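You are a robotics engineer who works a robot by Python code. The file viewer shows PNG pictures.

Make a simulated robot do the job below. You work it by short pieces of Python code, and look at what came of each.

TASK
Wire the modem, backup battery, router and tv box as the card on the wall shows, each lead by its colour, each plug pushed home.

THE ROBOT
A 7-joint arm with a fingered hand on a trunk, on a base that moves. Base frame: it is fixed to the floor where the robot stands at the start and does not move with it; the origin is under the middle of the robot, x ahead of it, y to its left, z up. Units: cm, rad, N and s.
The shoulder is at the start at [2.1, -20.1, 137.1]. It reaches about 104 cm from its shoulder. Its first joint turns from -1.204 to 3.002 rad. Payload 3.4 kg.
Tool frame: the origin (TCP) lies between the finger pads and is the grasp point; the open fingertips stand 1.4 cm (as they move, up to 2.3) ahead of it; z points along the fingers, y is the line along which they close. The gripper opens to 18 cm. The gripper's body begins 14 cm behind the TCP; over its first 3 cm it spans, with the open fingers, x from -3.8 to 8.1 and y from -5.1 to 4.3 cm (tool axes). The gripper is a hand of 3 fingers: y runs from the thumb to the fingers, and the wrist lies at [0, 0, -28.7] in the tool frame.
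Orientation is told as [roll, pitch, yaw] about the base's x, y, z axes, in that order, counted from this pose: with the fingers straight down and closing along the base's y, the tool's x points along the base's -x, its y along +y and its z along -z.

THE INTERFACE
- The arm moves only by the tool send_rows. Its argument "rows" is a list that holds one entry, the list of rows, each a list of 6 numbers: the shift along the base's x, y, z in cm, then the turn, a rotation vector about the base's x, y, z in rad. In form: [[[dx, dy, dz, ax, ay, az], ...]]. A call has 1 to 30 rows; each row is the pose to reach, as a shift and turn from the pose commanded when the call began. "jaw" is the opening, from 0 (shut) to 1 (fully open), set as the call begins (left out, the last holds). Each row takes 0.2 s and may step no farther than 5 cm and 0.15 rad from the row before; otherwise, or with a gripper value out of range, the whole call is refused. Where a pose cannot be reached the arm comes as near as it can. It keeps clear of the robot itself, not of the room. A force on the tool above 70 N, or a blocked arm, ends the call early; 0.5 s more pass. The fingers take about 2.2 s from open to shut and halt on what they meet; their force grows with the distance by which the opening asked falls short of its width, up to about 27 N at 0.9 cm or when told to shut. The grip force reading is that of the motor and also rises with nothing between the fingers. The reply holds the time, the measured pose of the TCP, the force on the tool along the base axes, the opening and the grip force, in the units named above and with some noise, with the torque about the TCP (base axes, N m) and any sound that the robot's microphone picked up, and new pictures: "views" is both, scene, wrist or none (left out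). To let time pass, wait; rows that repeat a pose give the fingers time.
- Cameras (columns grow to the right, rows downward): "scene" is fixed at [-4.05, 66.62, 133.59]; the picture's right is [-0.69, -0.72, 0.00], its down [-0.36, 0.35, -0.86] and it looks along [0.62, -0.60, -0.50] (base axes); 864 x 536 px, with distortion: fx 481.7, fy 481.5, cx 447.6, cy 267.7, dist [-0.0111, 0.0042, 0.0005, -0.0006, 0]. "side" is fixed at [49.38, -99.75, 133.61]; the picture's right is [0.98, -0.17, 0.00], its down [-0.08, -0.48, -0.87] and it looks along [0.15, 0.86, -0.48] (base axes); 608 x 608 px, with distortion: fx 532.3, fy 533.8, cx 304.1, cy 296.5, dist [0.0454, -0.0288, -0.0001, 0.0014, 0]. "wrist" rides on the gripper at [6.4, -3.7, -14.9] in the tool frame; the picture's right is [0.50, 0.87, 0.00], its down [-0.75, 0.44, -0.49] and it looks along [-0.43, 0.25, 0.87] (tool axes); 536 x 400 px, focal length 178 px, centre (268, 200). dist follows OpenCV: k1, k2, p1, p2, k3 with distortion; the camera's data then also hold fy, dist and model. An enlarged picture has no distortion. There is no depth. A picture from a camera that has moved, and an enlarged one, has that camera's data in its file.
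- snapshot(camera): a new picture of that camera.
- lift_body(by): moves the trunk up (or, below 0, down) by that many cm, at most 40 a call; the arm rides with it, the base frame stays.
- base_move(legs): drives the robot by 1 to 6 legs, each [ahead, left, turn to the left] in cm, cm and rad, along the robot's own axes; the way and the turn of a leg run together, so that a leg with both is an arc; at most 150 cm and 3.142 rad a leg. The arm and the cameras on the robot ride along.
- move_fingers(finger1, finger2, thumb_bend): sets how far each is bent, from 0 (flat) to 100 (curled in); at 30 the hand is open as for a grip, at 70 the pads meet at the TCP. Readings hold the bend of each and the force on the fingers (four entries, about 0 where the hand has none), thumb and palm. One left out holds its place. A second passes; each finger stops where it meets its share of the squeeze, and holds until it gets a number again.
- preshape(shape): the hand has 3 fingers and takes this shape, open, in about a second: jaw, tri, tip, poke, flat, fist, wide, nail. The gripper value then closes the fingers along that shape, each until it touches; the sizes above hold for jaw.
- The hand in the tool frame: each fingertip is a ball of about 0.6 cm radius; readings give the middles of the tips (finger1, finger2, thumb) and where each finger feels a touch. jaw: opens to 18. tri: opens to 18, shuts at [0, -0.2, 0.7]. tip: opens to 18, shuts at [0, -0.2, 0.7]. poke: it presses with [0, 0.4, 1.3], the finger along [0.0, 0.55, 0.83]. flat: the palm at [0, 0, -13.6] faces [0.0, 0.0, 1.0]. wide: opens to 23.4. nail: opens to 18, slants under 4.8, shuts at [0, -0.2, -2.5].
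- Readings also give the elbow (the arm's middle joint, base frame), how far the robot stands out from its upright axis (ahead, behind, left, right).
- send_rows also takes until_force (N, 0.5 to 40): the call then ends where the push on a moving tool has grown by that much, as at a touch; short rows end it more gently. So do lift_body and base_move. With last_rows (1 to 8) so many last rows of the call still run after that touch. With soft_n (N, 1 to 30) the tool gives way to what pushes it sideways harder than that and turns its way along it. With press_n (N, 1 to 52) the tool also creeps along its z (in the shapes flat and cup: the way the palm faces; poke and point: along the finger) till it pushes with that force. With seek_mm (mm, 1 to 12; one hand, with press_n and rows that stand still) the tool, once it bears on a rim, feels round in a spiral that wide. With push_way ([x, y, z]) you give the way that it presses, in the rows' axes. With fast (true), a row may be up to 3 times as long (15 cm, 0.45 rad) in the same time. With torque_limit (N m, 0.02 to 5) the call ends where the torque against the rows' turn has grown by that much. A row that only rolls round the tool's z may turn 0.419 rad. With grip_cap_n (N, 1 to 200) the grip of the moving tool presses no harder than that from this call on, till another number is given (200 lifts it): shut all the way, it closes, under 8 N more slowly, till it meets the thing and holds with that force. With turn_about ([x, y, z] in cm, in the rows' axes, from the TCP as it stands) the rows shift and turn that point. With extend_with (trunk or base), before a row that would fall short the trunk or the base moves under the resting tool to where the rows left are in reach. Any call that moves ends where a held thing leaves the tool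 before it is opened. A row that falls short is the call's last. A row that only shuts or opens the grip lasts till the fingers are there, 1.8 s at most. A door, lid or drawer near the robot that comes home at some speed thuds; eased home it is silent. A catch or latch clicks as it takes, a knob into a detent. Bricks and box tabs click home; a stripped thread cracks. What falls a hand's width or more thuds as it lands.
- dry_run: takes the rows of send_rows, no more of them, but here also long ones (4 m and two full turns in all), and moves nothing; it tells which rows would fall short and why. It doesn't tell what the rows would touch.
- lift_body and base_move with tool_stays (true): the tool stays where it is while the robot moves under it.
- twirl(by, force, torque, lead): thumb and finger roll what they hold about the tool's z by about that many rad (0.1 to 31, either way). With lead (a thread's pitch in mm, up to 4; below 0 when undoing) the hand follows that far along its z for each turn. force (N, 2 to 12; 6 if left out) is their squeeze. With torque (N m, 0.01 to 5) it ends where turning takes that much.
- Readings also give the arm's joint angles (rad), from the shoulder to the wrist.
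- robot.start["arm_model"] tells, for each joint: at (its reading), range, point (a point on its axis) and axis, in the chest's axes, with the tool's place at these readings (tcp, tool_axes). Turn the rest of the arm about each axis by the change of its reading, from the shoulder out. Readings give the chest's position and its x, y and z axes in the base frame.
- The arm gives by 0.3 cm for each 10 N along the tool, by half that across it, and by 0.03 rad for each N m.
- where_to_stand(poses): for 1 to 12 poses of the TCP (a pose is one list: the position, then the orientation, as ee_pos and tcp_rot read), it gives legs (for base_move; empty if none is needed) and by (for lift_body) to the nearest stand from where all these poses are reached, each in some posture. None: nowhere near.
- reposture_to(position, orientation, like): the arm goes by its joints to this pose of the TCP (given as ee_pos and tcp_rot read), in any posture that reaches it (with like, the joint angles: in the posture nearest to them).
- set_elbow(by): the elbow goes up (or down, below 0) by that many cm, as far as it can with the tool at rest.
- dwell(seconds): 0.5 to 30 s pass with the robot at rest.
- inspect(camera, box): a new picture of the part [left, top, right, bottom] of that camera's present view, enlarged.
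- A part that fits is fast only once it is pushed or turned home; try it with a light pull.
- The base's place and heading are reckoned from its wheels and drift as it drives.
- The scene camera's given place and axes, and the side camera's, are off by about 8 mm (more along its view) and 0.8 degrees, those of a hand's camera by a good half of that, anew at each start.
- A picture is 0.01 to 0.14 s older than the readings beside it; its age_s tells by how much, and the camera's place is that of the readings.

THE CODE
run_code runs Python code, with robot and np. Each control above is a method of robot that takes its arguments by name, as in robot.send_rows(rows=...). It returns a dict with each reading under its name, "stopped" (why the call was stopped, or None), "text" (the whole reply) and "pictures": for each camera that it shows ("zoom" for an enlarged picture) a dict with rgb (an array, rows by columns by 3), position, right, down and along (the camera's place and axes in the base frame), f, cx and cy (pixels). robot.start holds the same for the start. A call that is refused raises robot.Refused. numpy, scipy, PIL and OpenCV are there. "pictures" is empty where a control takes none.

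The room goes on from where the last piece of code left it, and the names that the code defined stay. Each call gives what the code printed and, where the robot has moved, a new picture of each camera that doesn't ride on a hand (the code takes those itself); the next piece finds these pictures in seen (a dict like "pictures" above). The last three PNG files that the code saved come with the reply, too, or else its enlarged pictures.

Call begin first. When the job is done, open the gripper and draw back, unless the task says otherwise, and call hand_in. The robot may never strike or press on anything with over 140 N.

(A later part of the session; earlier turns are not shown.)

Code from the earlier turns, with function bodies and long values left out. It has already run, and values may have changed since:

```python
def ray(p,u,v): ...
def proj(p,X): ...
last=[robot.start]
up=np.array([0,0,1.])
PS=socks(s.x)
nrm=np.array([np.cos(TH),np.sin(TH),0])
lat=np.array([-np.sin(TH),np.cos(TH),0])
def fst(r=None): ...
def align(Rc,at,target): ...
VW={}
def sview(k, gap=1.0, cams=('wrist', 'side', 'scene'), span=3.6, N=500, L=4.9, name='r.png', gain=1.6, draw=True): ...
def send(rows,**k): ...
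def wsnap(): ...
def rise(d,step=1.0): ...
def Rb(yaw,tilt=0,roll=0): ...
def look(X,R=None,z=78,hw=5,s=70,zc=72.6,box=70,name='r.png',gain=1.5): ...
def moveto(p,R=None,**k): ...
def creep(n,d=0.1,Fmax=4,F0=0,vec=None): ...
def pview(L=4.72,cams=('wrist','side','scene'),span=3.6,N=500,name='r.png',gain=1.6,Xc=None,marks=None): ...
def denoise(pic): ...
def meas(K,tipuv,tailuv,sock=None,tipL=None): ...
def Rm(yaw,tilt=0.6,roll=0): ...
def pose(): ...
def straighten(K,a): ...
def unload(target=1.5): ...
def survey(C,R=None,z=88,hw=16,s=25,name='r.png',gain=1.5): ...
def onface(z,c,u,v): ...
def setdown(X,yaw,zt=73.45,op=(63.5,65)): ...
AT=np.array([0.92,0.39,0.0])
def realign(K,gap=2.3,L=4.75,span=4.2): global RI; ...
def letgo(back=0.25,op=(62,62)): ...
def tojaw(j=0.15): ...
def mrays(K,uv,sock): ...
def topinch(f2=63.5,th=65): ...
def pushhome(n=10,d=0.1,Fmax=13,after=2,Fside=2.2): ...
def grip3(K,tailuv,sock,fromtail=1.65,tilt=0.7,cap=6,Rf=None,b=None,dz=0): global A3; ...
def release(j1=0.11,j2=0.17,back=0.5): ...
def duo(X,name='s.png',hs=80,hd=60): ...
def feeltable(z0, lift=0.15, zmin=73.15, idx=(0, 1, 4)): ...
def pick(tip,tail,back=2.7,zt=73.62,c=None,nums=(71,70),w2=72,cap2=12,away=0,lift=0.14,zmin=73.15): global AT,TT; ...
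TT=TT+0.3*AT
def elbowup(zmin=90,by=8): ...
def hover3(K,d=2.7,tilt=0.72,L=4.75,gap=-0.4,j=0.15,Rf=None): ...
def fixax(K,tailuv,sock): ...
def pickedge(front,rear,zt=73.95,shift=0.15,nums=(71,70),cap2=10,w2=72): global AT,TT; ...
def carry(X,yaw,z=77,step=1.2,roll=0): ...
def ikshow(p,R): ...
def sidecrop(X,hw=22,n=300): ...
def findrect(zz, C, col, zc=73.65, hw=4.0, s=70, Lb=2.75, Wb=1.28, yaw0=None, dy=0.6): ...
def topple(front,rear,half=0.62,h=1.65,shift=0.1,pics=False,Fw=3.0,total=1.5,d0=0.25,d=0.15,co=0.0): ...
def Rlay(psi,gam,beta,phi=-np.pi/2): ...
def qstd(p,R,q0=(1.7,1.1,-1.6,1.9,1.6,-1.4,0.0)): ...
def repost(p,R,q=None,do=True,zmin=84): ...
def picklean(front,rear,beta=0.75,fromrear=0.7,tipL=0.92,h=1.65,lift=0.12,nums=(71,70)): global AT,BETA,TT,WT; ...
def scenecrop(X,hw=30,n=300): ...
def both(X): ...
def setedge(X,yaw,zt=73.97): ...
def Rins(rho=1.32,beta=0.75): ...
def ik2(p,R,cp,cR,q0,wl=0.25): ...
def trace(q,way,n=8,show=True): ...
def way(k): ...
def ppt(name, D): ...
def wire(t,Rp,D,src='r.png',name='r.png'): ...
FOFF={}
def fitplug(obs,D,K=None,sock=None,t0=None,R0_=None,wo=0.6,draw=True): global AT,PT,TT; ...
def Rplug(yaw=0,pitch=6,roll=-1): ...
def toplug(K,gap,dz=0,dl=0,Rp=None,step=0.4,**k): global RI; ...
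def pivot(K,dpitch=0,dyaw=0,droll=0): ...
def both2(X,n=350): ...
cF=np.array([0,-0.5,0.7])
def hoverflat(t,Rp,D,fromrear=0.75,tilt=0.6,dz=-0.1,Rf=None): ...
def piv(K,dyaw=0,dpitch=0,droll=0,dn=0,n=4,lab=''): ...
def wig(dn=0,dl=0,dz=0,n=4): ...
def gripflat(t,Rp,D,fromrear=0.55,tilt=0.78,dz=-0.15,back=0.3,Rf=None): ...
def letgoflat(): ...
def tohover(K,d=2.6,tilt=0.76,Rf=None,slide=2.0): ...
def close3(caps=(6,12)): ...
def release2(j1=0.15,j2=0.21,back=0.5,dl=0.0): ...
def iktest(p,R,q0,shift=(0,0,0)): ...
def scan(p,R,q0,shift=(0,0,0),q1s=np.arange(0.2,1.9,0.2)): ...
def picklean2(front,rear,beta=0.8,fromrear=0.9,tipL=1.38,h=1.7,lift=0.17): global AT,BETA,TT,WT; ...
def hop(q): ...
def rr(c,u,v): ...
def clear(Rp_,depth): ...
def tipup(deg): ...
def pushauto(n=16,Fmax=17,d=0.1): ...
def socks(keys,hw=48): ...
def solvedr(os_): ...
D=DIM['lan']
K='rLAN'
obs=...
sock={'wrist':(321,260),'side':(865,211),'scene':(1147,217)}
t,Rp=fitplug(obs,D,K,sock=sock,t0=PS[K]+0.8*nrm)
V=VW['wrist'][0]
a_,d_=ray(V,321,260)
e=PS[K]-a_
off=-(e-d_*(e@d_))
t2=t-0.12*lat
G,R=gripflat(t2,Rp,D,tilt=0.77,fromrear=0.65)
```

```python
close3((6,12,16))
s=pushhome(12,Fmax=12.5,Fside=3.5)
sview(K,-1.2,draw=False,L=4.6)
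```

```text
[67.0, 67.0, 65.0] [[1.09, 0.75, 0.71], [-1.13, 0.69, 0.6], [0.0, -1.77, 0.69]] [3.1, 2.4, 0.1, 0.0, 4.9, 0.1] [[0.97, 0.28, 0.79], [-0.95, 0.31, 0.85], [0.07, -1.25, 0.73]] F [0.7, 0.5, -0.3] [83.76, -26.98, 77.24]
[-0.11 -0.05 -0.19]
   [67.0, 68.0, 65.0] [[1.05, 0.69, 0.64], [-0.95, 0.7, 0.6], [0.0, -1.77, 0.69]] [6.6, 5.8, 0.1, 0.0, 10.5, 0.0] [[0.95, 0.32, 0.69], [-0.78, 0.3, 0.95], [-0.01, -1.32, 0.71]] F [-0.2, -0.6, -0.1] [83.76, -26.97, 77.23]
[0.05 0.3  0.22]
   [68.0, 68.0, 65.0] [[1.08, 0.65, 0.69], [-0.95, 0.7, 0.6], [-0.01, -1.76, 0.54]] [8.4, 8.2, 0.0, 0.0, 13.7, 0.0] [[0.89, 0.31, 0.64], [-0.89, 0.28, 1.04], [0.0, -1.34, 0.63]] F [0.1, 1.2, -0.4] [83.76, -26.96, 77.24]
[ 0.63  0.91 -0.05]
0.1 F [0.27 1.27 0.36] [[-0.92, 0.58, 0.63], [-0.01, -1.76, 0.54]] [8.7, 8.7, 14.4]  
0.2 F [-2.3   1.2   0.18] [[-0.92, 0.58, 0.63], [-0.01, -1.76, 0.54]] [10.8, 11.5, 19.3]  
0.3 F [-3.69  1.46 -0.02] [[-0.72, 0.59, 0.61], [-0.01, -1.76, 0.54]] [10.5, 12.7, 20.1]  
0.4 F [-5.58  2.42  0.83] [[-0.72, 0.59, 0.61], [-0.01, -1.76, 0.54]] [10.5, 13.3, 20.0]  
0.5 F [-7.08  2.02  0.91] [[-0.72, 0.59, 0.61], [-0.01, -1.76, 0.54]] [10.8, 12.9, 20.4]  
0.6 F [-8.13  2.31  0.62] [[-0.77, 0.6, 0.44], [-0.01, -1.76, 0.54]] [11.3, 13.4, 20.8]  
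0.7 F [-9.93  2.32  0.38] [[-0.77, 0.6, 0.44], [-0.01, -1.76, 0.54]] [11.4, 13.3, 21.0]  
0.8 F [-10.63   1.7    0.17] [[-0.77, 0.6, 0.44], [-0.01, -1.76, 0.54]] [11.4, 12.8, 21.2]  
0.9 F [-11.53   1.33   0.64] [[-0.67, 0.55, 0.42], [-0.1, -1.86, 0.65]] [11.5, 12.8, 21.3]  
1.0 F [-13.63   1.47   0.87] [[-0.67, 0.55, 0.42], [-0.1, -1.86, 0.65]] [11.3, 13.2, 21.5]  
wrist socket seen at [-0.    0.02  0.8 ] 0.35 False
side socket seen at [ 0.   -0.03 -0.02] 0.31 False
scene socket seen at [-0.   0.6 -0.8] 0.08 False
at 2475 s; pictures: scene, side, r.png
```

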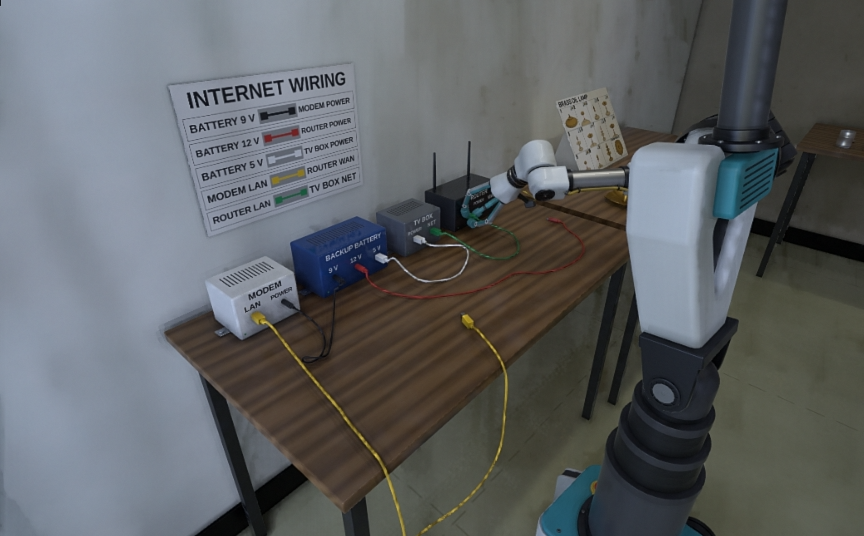

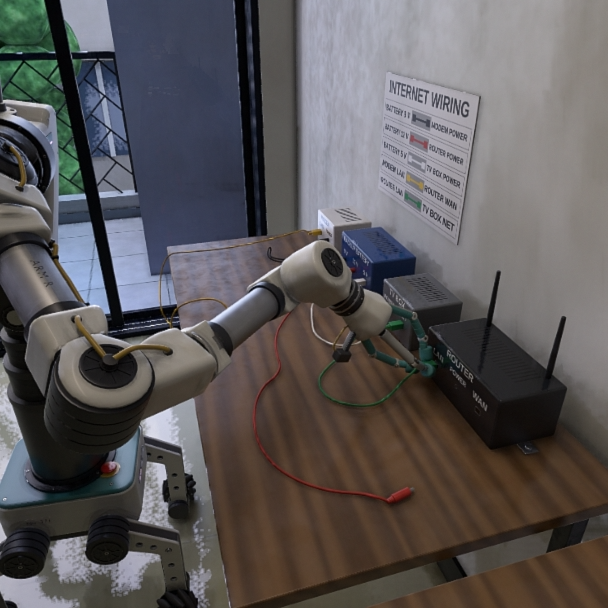

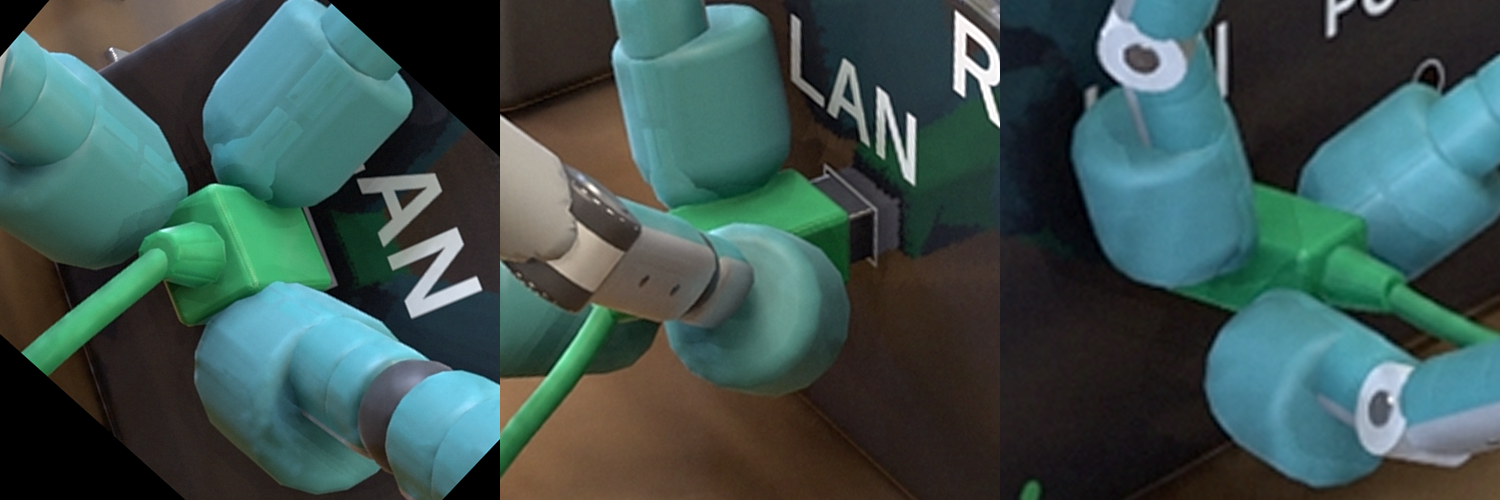

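```python
obs={'wrist':{'rlt':(213,184),'rrb':(186,325),'frt':(332,286),'rrt':(245,291),'rlb':(163,222)},'side':{'frt':(850,220),'flt':(791,169),'frb':(848,281),'rlt':(669,211)},'scene':{'rlt':(1303,256),'rrt':(1366,217)}}
sc_=np.array(proj(VW['scene'][0],PS[K]))+[1000+4.4,0.6]
print([proj(VW['wrist'][0],PS[K]+a*0.68*lat+b*0.48*up) for a,b in ((1,1),(-1,1),(0,0))])
sock={'side':(850,215),'scene':tuple(sc_)}
t,Rp=fitplug(obs,D,K,sock=sock,t0=PS[K]+0.9*nrm,wo=0.1);print(FOFF)
```

```text
[array([306.86, 197.65]), array([337.81, 278.34]), array([295.99, 249.5 ])]
tip [ 0.92  0.06 -0.08] yaw,pitch(down+),roll(left up+) [ 0.63  1.42 -1.65] rms 8.8 offs [-2.  7.  0. -0.  0.  0.]
in hand TT [-2.28 -0.47  2.98] a [-0.7   0.04  0.71] n [-0.71  0.03 -0.7 ]
{'wrist': array([-2.29,  7.03]), 'side': array([1.65, 1.31]), 'scene': array([4.53, 0.63])}
at 2475 s; pictures: w.png
```

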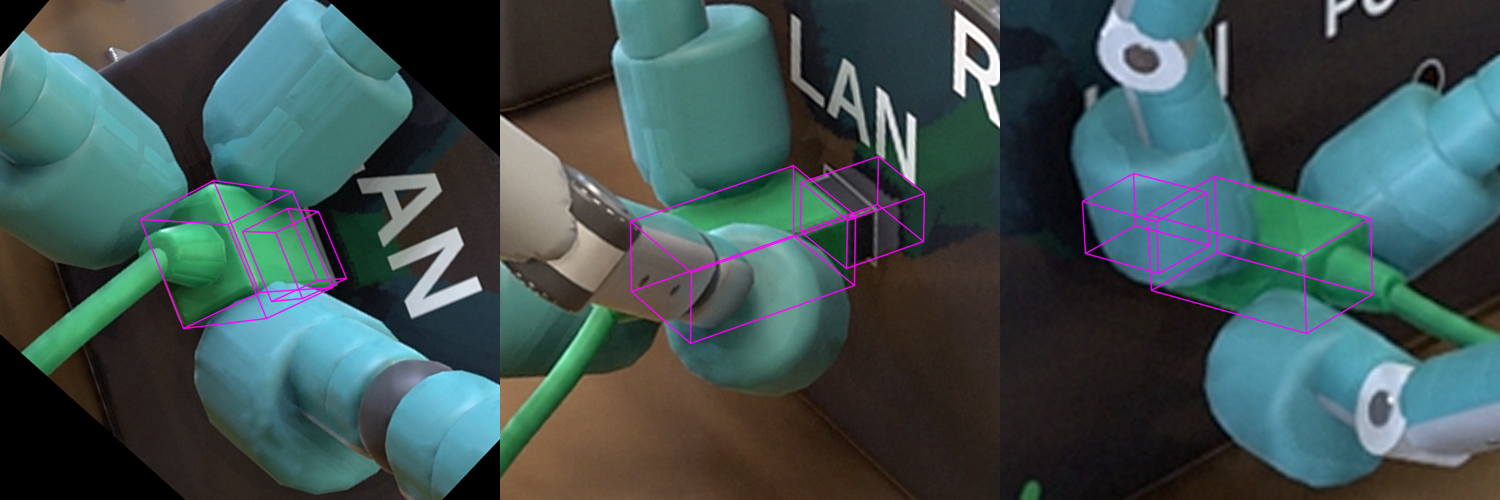

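```python
for d in [(0,0.08,0),(0,0.08,0),(0,0,0.08),(0,0,-0.16),(0,-0.08,0),(0,-0.16,0),(0,0.08,0.08)]:
    if wig(*d): break
fst()
```

```text
(0, 0.08, 0) [-13.7    1.03   0.61] [11.1, 13.1, 21.7]  
(0, 0.08, 0) [-13.29  -0.19   0.84] [10.7, 12.6, 21.9]  
(0, 0, 0.08) [-13.26   0.54   0.48] [11.3, 12.3, 21.9]  
(0, 0, -0.16) [-12.41   0.41   1.72] [11.2, 12.5, 22.2]  
(0, -0.08, 0) [-11.95   0.99   2.22] [11.5, 12.9, 21.9]  
(0, -0.16, 0) [-12.47   3.34   1.95] [11.9, 14.1, 21.1]  
(0, 0.08, 0.08) [-11.73   2.43   1.54] [11.6, 13.6, 21.3]  
   [68.0, 69.0, 64.0] [[1.03, 0.52, 0.61], [-0.73, 0.47, 0.48], [-0.1, -1.86, 0.65]] [11.6, 13.6, 0.0, 0.1, 21.3, 0.1] [[0.94, 0.12, 0.67], [-0.68, 0.16, 0.91], [-0.01, -1.53, 0.62]] F [-11.5, 1.4, 1.4] [84.07, -26.89, 77.21]
at 2481 s; pictures: scene, side
```

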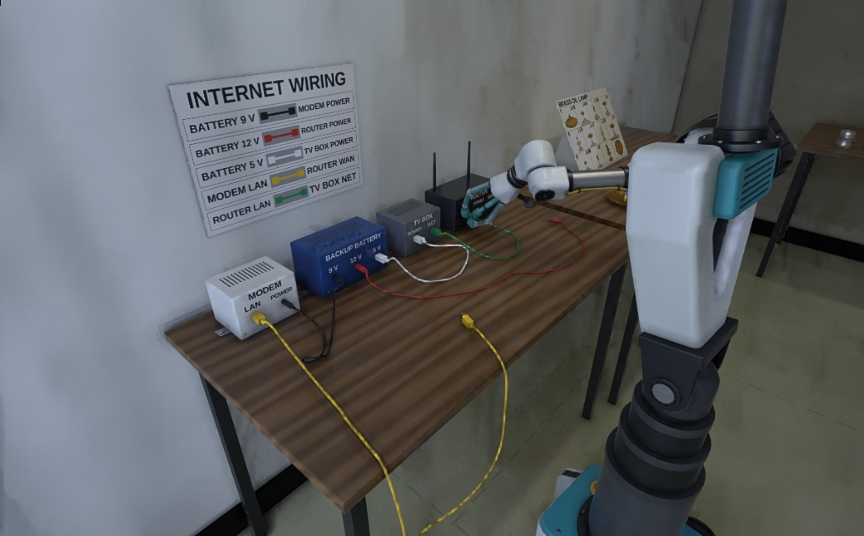

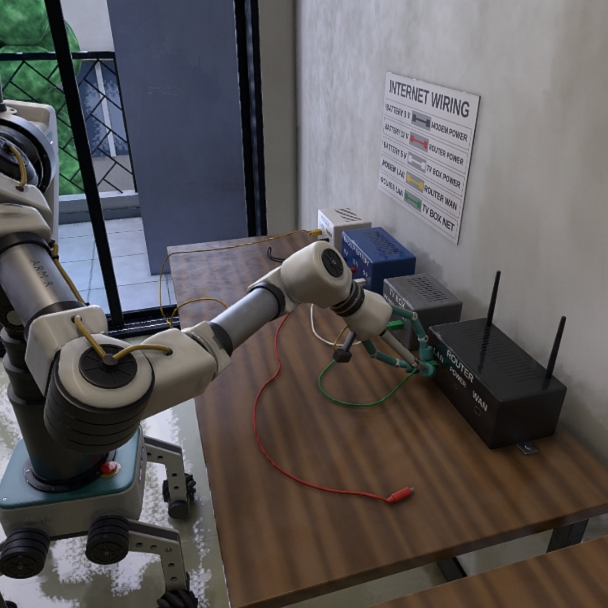

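```python
wig(0,0.06,-0.1)
s=pushhome(8,Fmax=15.5,after=0,Fside=4.5)
sview(K,-1.2,draw=False,L=4.6)
```

```text
(0, 0.06, -0.1) [-11.63   2.13   1.47] [11.6, 13.5, 21.5]  
0.1 F [-13.77   1.82   2.03] [[-0.68, 0.5, 0.45], [-0.1, -1.86, 0.65]] [11.5, 13.6, 21.7]  
0.2 F [-15.53   1.32   2.62] [[-0.68, 0.5, 0.45], [-0.1, -1.86, 0.65]] [11.4, 13.6, 22.2]  
wrist socket seen at [0.   0.08 0.8 ] 0.39 False
side socket seen at [ 0.   -0.03 -0.02] 0.27 False
scene socket seen at [-0.   0.6 -0.8] 0.04 False
at 2484 s; pictures: scene, side, r.png
```

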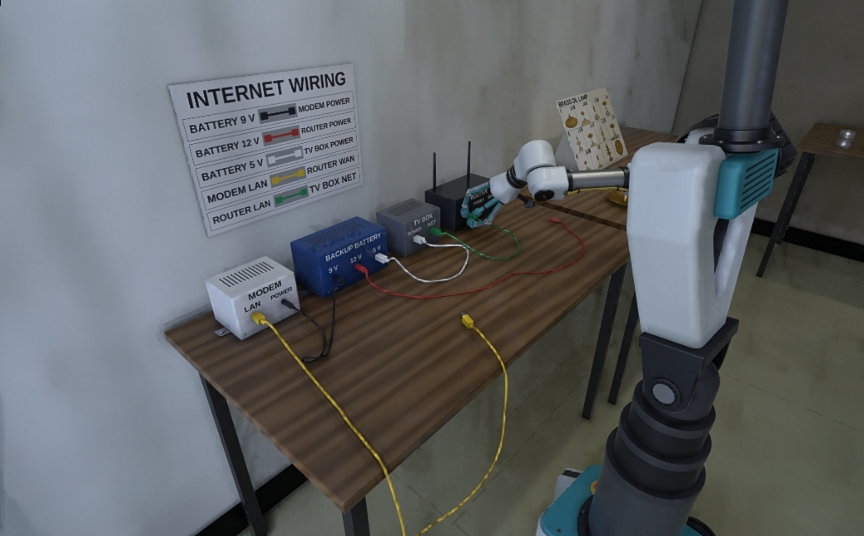

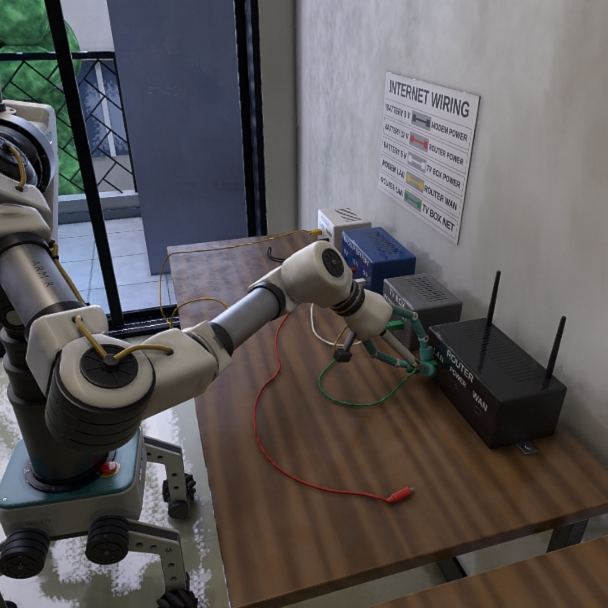

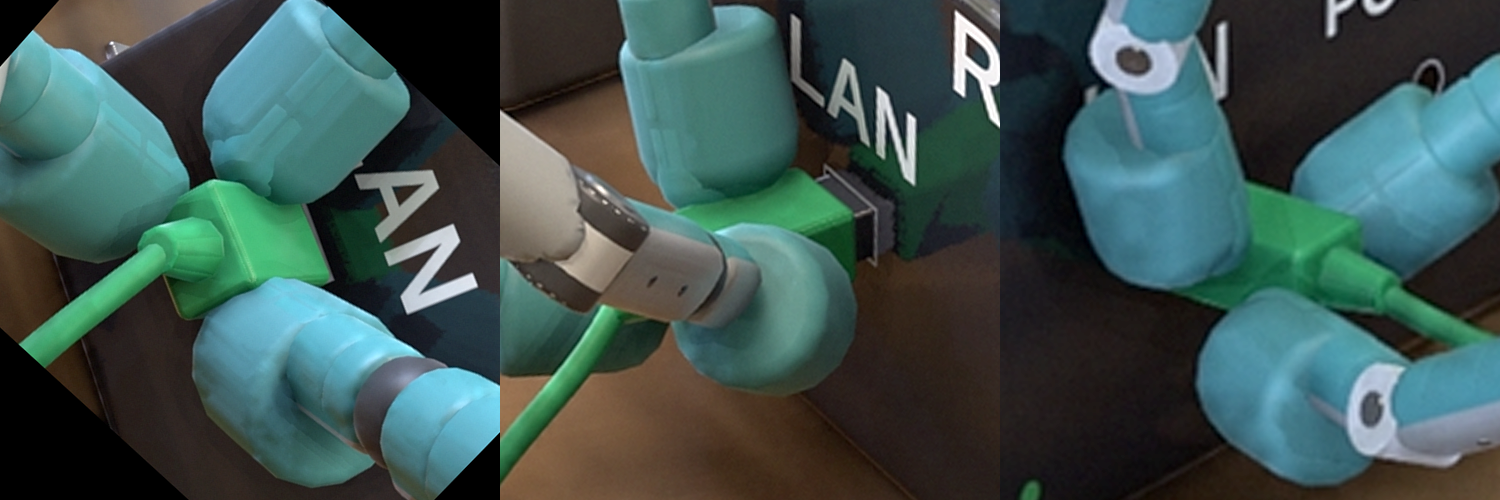

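```python
done=False
for d in [(0,-0.1,0),(0,-0.08,0),(0,0,0.1),(0,0.1,0),(0,0.12,0),(0,0,-0.1)]:
    if wig(*d): done=True;break
if not done:
    done=piv(K,0,0,1.5) or piv(K,0,0,-3) or piv(K,0,0,1.5)
fst()
```

```text
(0, -0.1, 0) [-16.15   2.23   2.75] [11.7, 14.0, 21.9]  
(0, -0.08, 0) [-12.65   2.64   1.11] [11.7, 13.6, 21.1]  
(0, 0, 0.1) [-11.31   3.77   0.18] [12.1, 13.6, 20.6]  
(0, 0.1, 0) [-11.35   2.23   0.19] [11.9, 13.1, 21.0]  
(0, 0.12, 0) [-9.78  1.34  0.33] [11.9, 12.5, 21.6]  
(0, 0, -0.1) [-9.92  1.5   0.01] [11.8, 12.5, 21.6]  
 (0, 0, 1.5, 0) [-8.41  1.25  1.27]  ['heard: snap']
   [69.0, 69.0, 64.0] [[0.93, 0.41, 0.65], [-0.76, 0.54, 0.57], [-0.1, -1.86, 0.65]] [11.9, 12.4, 0.0, 0.0, 21.7, 0.0] [[0.87, 0.02, 0.63], [-0.71, 0.23, 0.82], [-0.04, -1.55, 0.63]] F [-9.1, 0.5, 1.6] [84.43, -26.97, 77.13]
at 2491 s; pictures: scene, side
```

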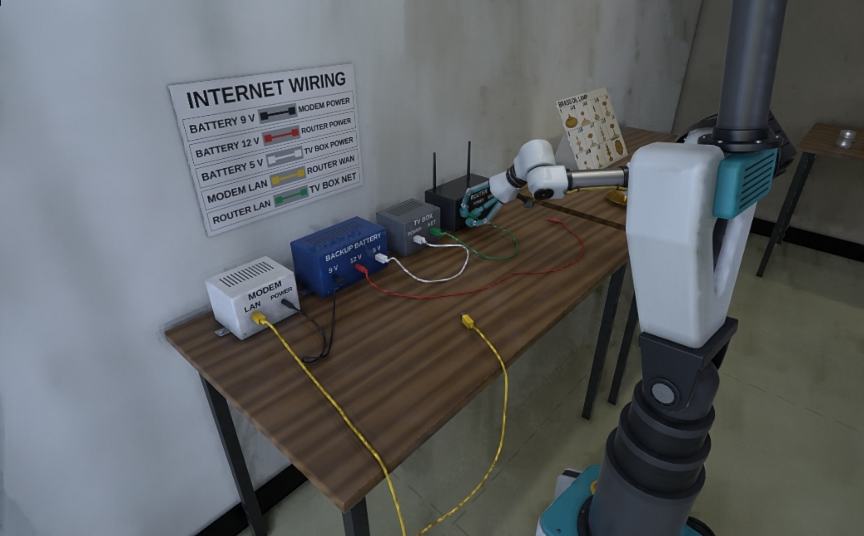

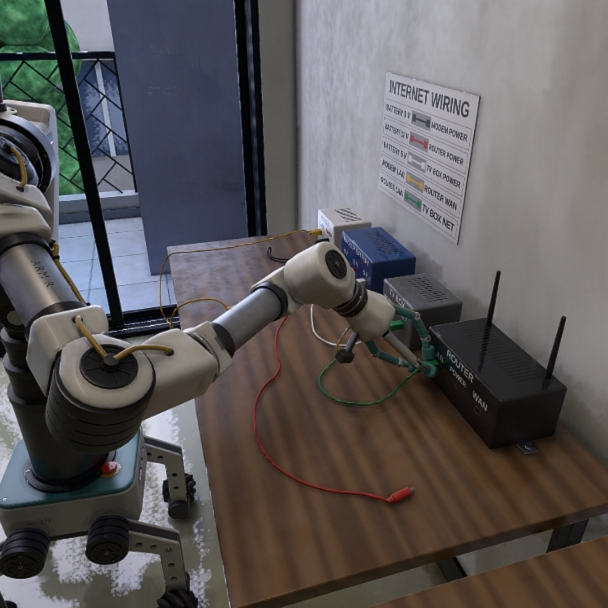

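```python
pushhome(2,Fmax=11.5,Fside=4)
unload(-0.5);release2(dl=0.2,back=0.55)
sview(K,-1.3,draw=False,L=4.6)
```

```text
0.1 F [-9.45  0.57  2.01] [[-0.76, 0.54, 0.57], [-0.1, -1.86, 0.65]] [11.8, 12.5, 22.0]  
0.2 F [-12.09   0.35   1.59] [[-0.67, 0.47, 0.46], [-0.1, -1.86, 0.65]] [11.9, 12.6, 22.0]  
backed 0.6 [-0.12 -0.01  0.61] None
   [67.0, 68.0, 63.0] [[1.19, 0.6, 0.56], [-1.18, 0.7, 0.49], [-0.02, -2.04, 0.62]] [0.1, 0.0, 0.0, 0.0, 0.0, 0.0] None F [0.7, -0.5, -0.2] [84.49, -27.02, 77.17]
t 2500.4 p [83.91, -26.95, 77.07] e [0.03, -0.771, 0.059] F [0.4, -0.3, -0.5] w 2.3 gf 0.0 ff [0.1, 0.6, 0.1, 0.1, 1.2, 0.0] stop None
   [62.0, 61.0, 61.0] [[2.18, 1.21, 0.79], [-2.11, 1.34, 0.65], [0.04, -2.47, 0.7]] [0.0, 0.0, 0.1, 0.0, 0.1, 0.0] None F [0.7, -0.8, -0.5] [83.87, -26.91, 77.08]
t 2502.2 p [83.94, -26.73, 77.06] e [0.03, -0.771, 0.059] F [0.5, 0.2, -0.1] w 3.85 gf 0.1 ff [0.0, 0.0, 0.2, 0.1, 0.0, 0.0] stop None
t 2503.8 p [83.5, -26.9, 80.19] e [0.032, -0.772, 0.057] F [0.7, -0.7, -0.2] w 3.85 gf 0.0 ff [0.1, 0.0, 0.1, 0.0, 0.0, 0.0] stop None
   [62.0, 61.0, 61.0] [[2.18, 1.21, 0.79], [-2.11, 1.34, 0.65], [0.04, -2.47, 0.7]] [0.1, 0.0, 0.1, 0.0, 0.0, 0.0] None F [0.7, -0.7, -0.2] [83.5, -26.9, 80.19]
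t 2505.2 p [80.51, -27.15, 84.13] e [0.029, -0.772, 0.059] F [1.2, 0.5, -1.2] w 3.85 gf 0.0 ff [0.0, 0.0, 0.0, 0.0, 0.0, 0.0] stop None
wrist socket seen at [ 0.   0.2 -0.5] 0.12 False
side socket seen at [ 0.   -0.6  -0.01] 0.12 False
scene socket seen at [ 0.   -0.13 -0.02] 0.19 False
at 2506 s; pictures: scene, side, r.png
```

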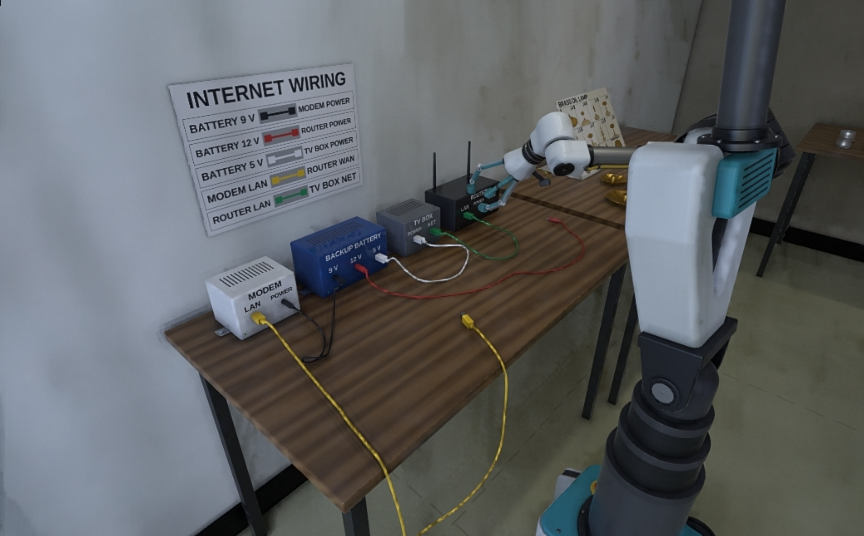

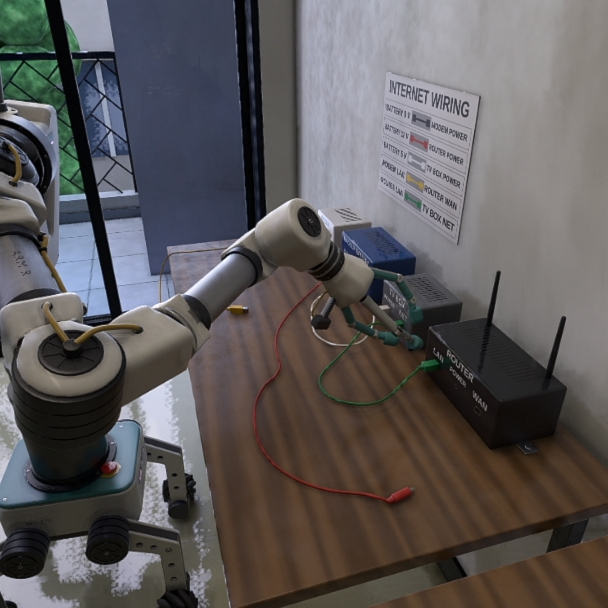

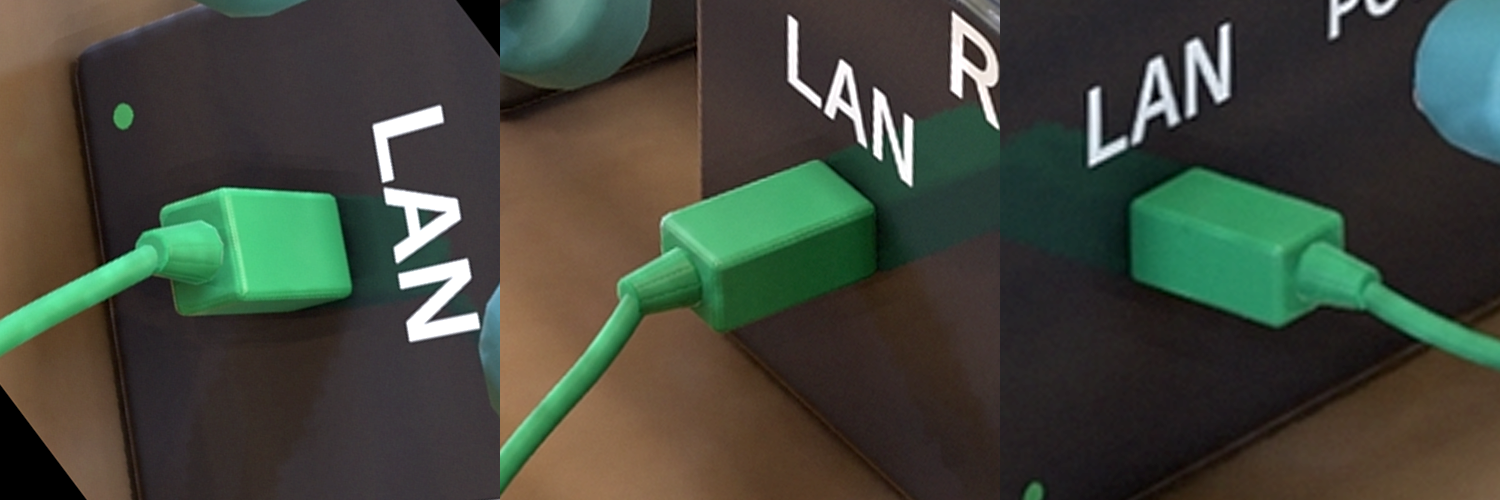

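```python
moveto(pose()[0]+[-4,-4,4],None,step=2)
moveto([72,-45,86],Rb(0.5),step=2.5,astep=0.1);print(last[0]['joint angles'],last[0]['elbow'])
topinch()
zz,C,im=look([72,-50.5],Rb(0.5),z=78,zc=72.6);print(last[0]['joint angles'],last[0]['elbow'])
```

```text
t 2507.0 p [76.49, -31.05, 88.2] e [0.03, -0.774, 0.06] F [0.5, -0.7, -0.8] w 3.85 gf 0.0 ff [0.0, 0.0, 0.0, 0.0, 0.1, 0.0] stop None
t 2512.9 p [71.99, -45.22, 86.15] e [-0.005, 0.0, -2.15] F [0.1, -0.8, 0.0] w 3.85 gf 0.0 ff [0.0, 0.0, 0.0, 0.0, 0.0, 0.1] stop None
[1.415, 1.141, -1.082, 1.71, 1.471, -1.794, 1.105] [36.68, -53.71, 107.86]
   [100.0, 100.0, 70.0] [[-2.5, -1.16, -18.78], [3.6, -3.42, -7.62], [-0.04, 4.98, -0.59]] [0.0, 0.1, 0.0, 0.0, 0.0, 0.0] None F [0.2, 0.6, -0.4] [72.01, -45.25, 86.11]
   [100.0, 63.0, 65.0] [[-2.5, -1.16, -18.78], [-1.89, 1.01, 0.68], [0.04, -1.84, 0.69]] [0.1, 0.0, 0.0, 0.0, 0.1, 0.0] None F [1.0, 0.1, -0.8] [72.01, -45.24, 86.1]
t 2527.5 p [71.71, -56.72, 78.04] e [0.003, 0.005, -2.158] F [0.4, -0.5, 0.3] w 18.09 gf 0.1 ff [0.0, 0.0, 0.0, 0.1, 0.0, 0.1] stop None
[1.3, 1.199, -1.129, 1.466, 1.414, -1.597, 0.815] [34.66, -54.62, 106.92]
at 2528 s; pictures: scene, side, r.png
```

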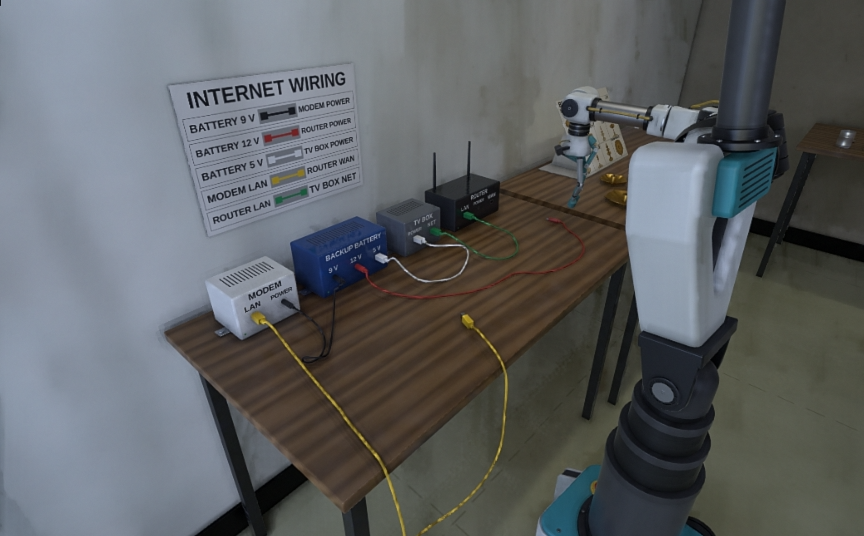

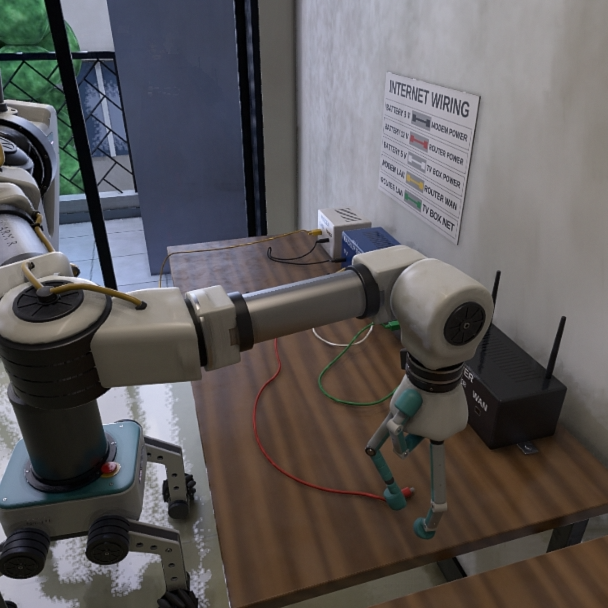

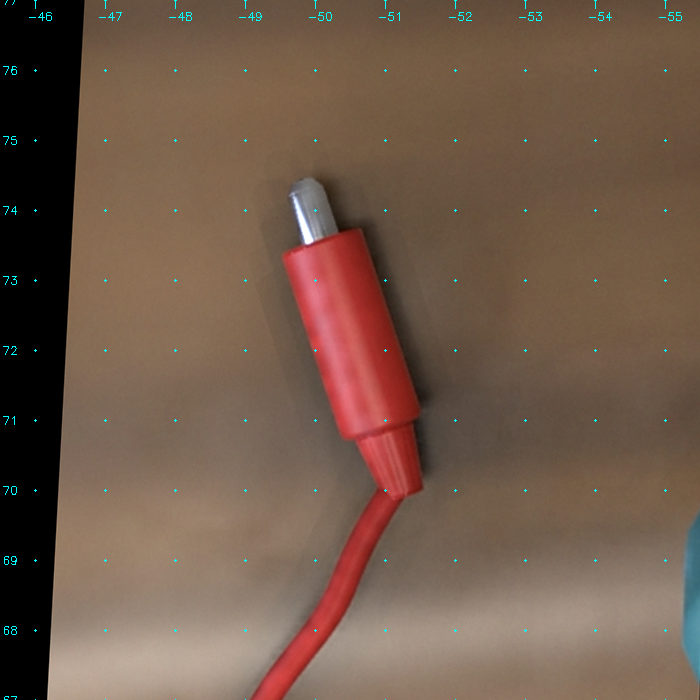

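```python
K='rP'
pick((74.46,-49.84),(69.93,-51.26),back=2.7,zt=73.68);TT=TT+0.3*AT
print(last[0]['joint angles'],last[0]['elbow'])
```

```text
t 2532.4 p [72.28, -50.44, 73.71] e [0.001, 0.001, -2.345] F [0.5, 0.2, 0.7] w 18.09 gf 0.0 ff [0.1, 0.1, 0.0, 0.0, 0.0, 0.0] stop None
   [100.0, 63.0, 65.0] [[-2.5, -1.16, -18.78], [-1.89, 1.01, 0.68], [0.04, -1.84, 0.69]] [0.1, 0.1, 0.0, 0.0, 0.0, 0.0] None F [0.5, 0.2, 0.7] [72.28, -50.44, 73.71]
  table felt at 73.43 0.9 [None, [-1.97, 1.12, 1.5], None]
   [100.0, 63.0, 65.0] [[-2.5, -1.16, -18.78], [-1.97, 1.01, 0.72], [0.04, -1.84, 0.69]] [0.0, 0.0, 0.0, 0.1, 0.0, 0.0] None F [0.1, -0.5, -0.3] [72.32, -50.5, 73.67]
   [100.0, 66.0, 70.0] [[-2.5, -1.16, -18.78], [-1.25, 0.96, 0.78], [-0.01, -0.73, 0.74]] [0.0, 3.1, 0.0, 0.0, 3.3, 0.1] [None, [-0.97, 0.42, 0.86], [-0.15, -0.39, 0.93]] F [-0.7, 0.2, 1.0] [72.33, -50.51, 73.7]
   [100.0, 66.0, 70.0] [[-2.5, -1.16, -18.78], [-1.18, 1.02, 0.81], [-0.01, -0.61, 0.69]] [0.0, 3.5, 0.0, 0.1, 3.5, 0.0] [None, [-0.93, 0.62, 1.04], [-0.18, -0.28, 0.79]] F [0.6, -1.0, 1.5] [72.33, -50.51, 73.7]
t 2538.8 p [72.31, -50.6, 74.55] e [0.001, 0.001, -2.345] F [0.5, 1.0, -0.4] w 18.02 gf 2.7 ff [0.0, 3.3, 0.0, 0.1, 3.3, 0.1] stop None
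   [100.0, 66.0, 70.0] [[-2.5, -1.16, -18.78], [-1.3, 0.99, 0.92], [-0.01, -0.61, 0.69]] [0.0, 3.3, 0.0, 0.1, 3.3, 0.1] [None, [-1.01, 0.56, 1.05], [-0.18, -0.32, 0.9]] F [0.5, 1.0, -0.4] [72.31, -50.6, 74.55]
   [100.0, 66.0, 70.0] [[-2.5, -1.16, -18.78], [-1.16, 0.86, 0.82], [-0.04, -0.69, 0.81]] [0.0, 5.5, 0.0, 0.1, 5.5, 0.0] [None, [-0.86, 0.48, 0.93], [-0.22, -0.31, 0.91]] F [0.4, 0.2, 0.0] [72.31, -50.6, 74.55]
[1.225, 1.152, -1.121, 1.569, 1.37, -1.559, 1.145] [35.3, -53.7, 104.73]
at 2541 s; pictures: scene, side
```

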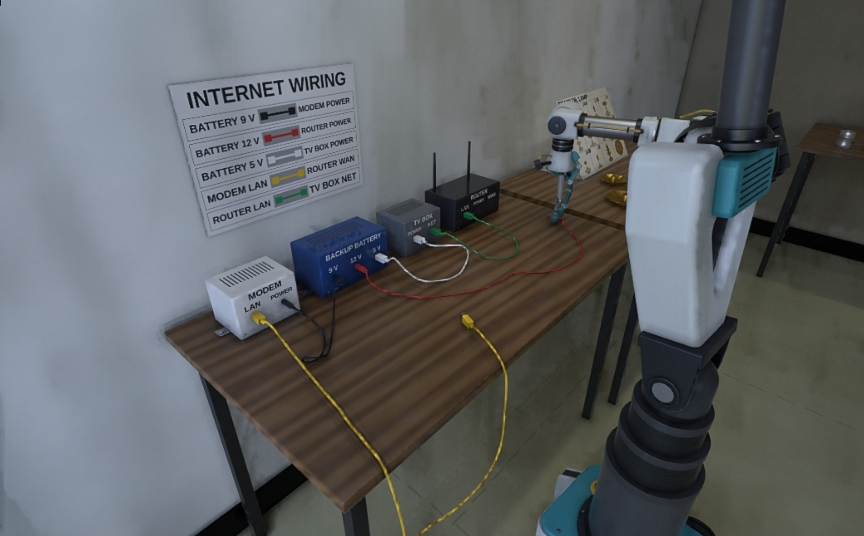

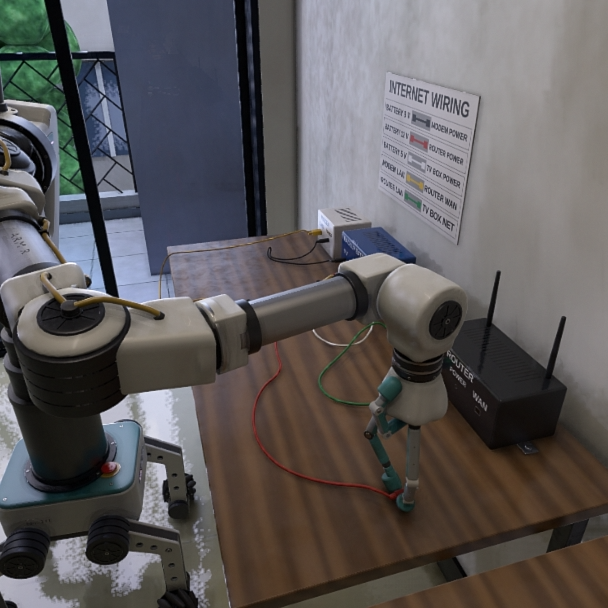

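```python
rise(3);RI=align(pose()[1],AT,nrm)
P=PS[K]-2.4*nrm-RI@TT
moveto(P-3*nrm+[0,0,0.5],RI,step=1.2,astep=0.06);fst();moveto(P,RI,step=0.6,hold=1);fst();print(last[0]['joint angles'],last[0]['elbow'])
sview(K,2.4,L=4.75,span=4.6)
```

```text
t 2546.1 p [79.66, -34.39, 78.03] e [-0.006, -0.005, -2.572] F [0.3, 0.9, -0.2] w 18.11 gf 5.5 ff [0.0, 5.3, 0.0, 0.0, 5.3, 0.0] stop None
   [100.0, 66.0, 70.0] [[-2.5, -1.16, -18.78], [-1.16, 0.86, 0.82], [-0.04, -0.69, 0.81]] [0.0, 5.3, 0.0, 0.0, 5.3, 0.0] [None, [-0.86, 0.46, 0.99], [-0.2, -0.24, 0.87]] F [0.3, 0.9, -0.2] [79.66, -34.39, 78.03]
t 2547.7 p [82.9, -33.92, 77.63] e [0.003, 0.007, -2.563] F [0.3, -0.7, 0.5] w 18.11 gf 5.3 ff [0.0, 5.2, 0.0, 0.1, 5.3, 0.1] stop None
   [100.0, 66.0, 70.0] [[-2.5, -1.16, -18.78], [-1.16, 0.86, 0.82], [-0.04, -0.69, 0.81]] [0.0, 5.2, 0.0, 0.1, 5.3, 0.1] [None, [-0.92, 0.47, 1.0], [-0.29, -0.3, 0.96]] F [0.3, -0.7, 0.5] [82.9, -33.92, 77.63]
[1.374, 0.757, -1.154, 1.389, 1.283, -1.686, 1.553] [46.83, -44.24, 103.09]
wrist socket seen at [-0.   -0.17 -0.34] 0.75 True
side socket seen at [ 0.   -0.01 -0.01] 0.94 True
scene socket seen at [ 0.   -0.08 -0.02] 0.91 True
at 2548 s; pictures: scene, side, r.png
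```

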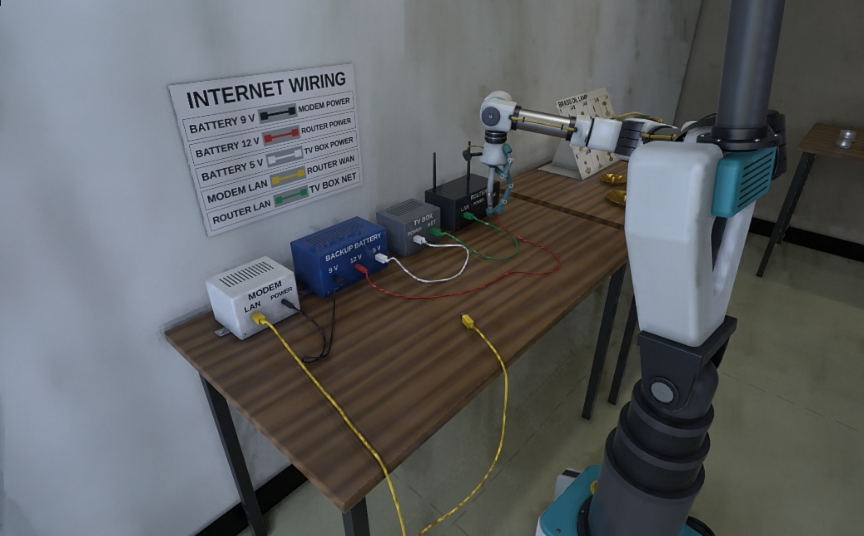

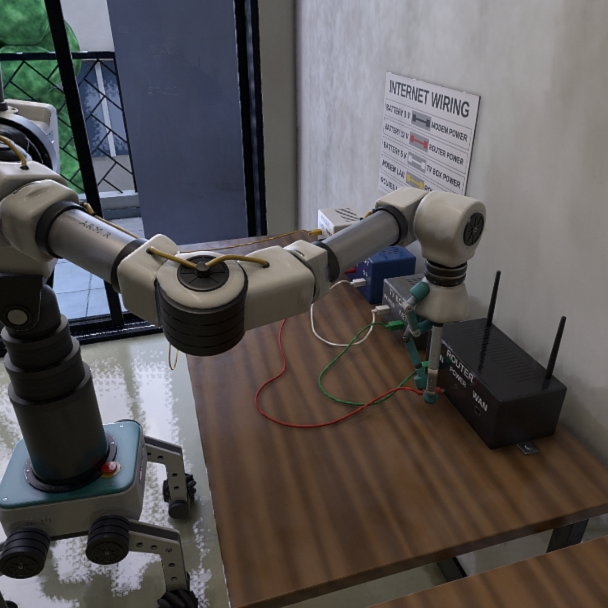

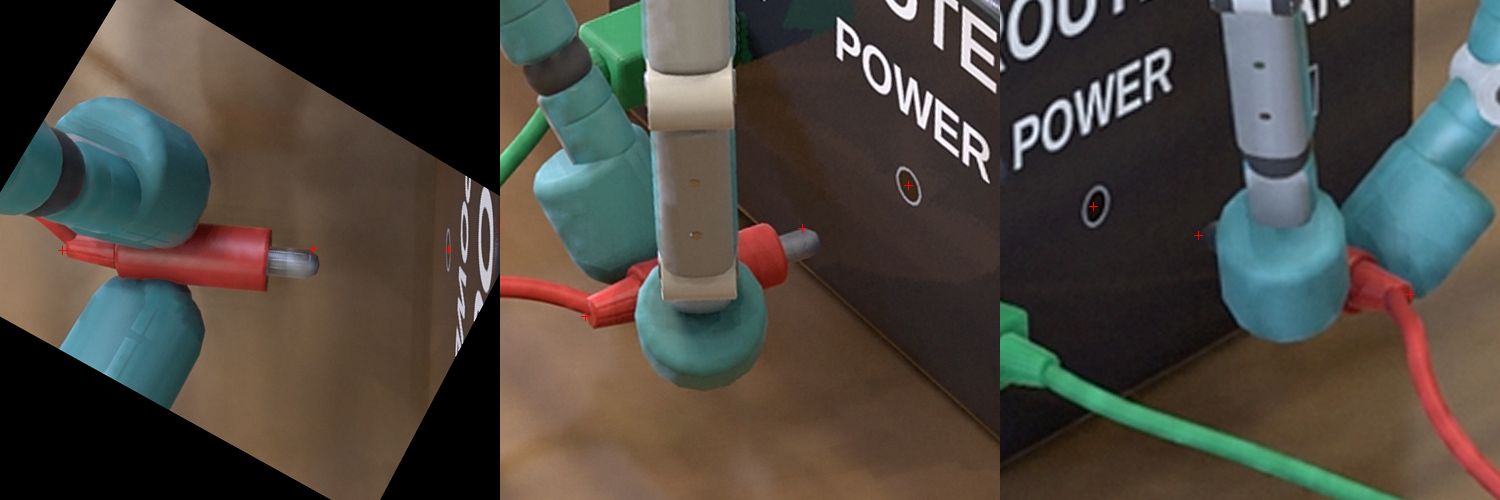

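```python
t,b=meas(K,{'wrist':(319,264),'side':(819,240)},{'wrist':(66,247),'side':(591,311),'scene':(1400,297)},sock={'side':(908.5,186),'scene':(1095,206)})
realign(K,0.6);fst()
```

```text
tip [-2.29 -0.34 -0.09] [0.02, 0.02] tail [-7.01  0.1  -0.01] [0.08, 0.03, 0.07] yaw,pitch deg [-5.35 -0.97]
tip [1.94 1.61 1.06] dir [0.84 0.54 0.03] len 4.74
t 2549.8 p [84.58, -33.66, 77.7] e [0.008, 0.014, -2.468] F [-0.2, -0.2, -0.5] w 18.11 gf 4.9 ff [0.0, 5.3, 0.1, 0.0, 5.4, 0.1] stop None
wrist socket seen at [-0.    0.6  -0.68] 0.05 False
side socket seen at [-0.   -0.02 -0.  ] 0.94 True
scene socket seen at [-0.   -0.08 -0.02] 0.88 True
   [100.0, 66.0, 70.0] [[-2.5, -1.16, -18.78], [-1.16, 0.86, 0.82], [-0.01, -0.74, 0.71]] [0.1, 5.2, 0.0, 0.0, 5.2, 0.0] [None, [-0.98, 0.46, 1.04], [-0.2, -0.29, 0.83]] F [0.7, 0.1, 0.0] [84.61, -33.64, 77.7]
at 2550 s; pictures: scene, side, r.png
```

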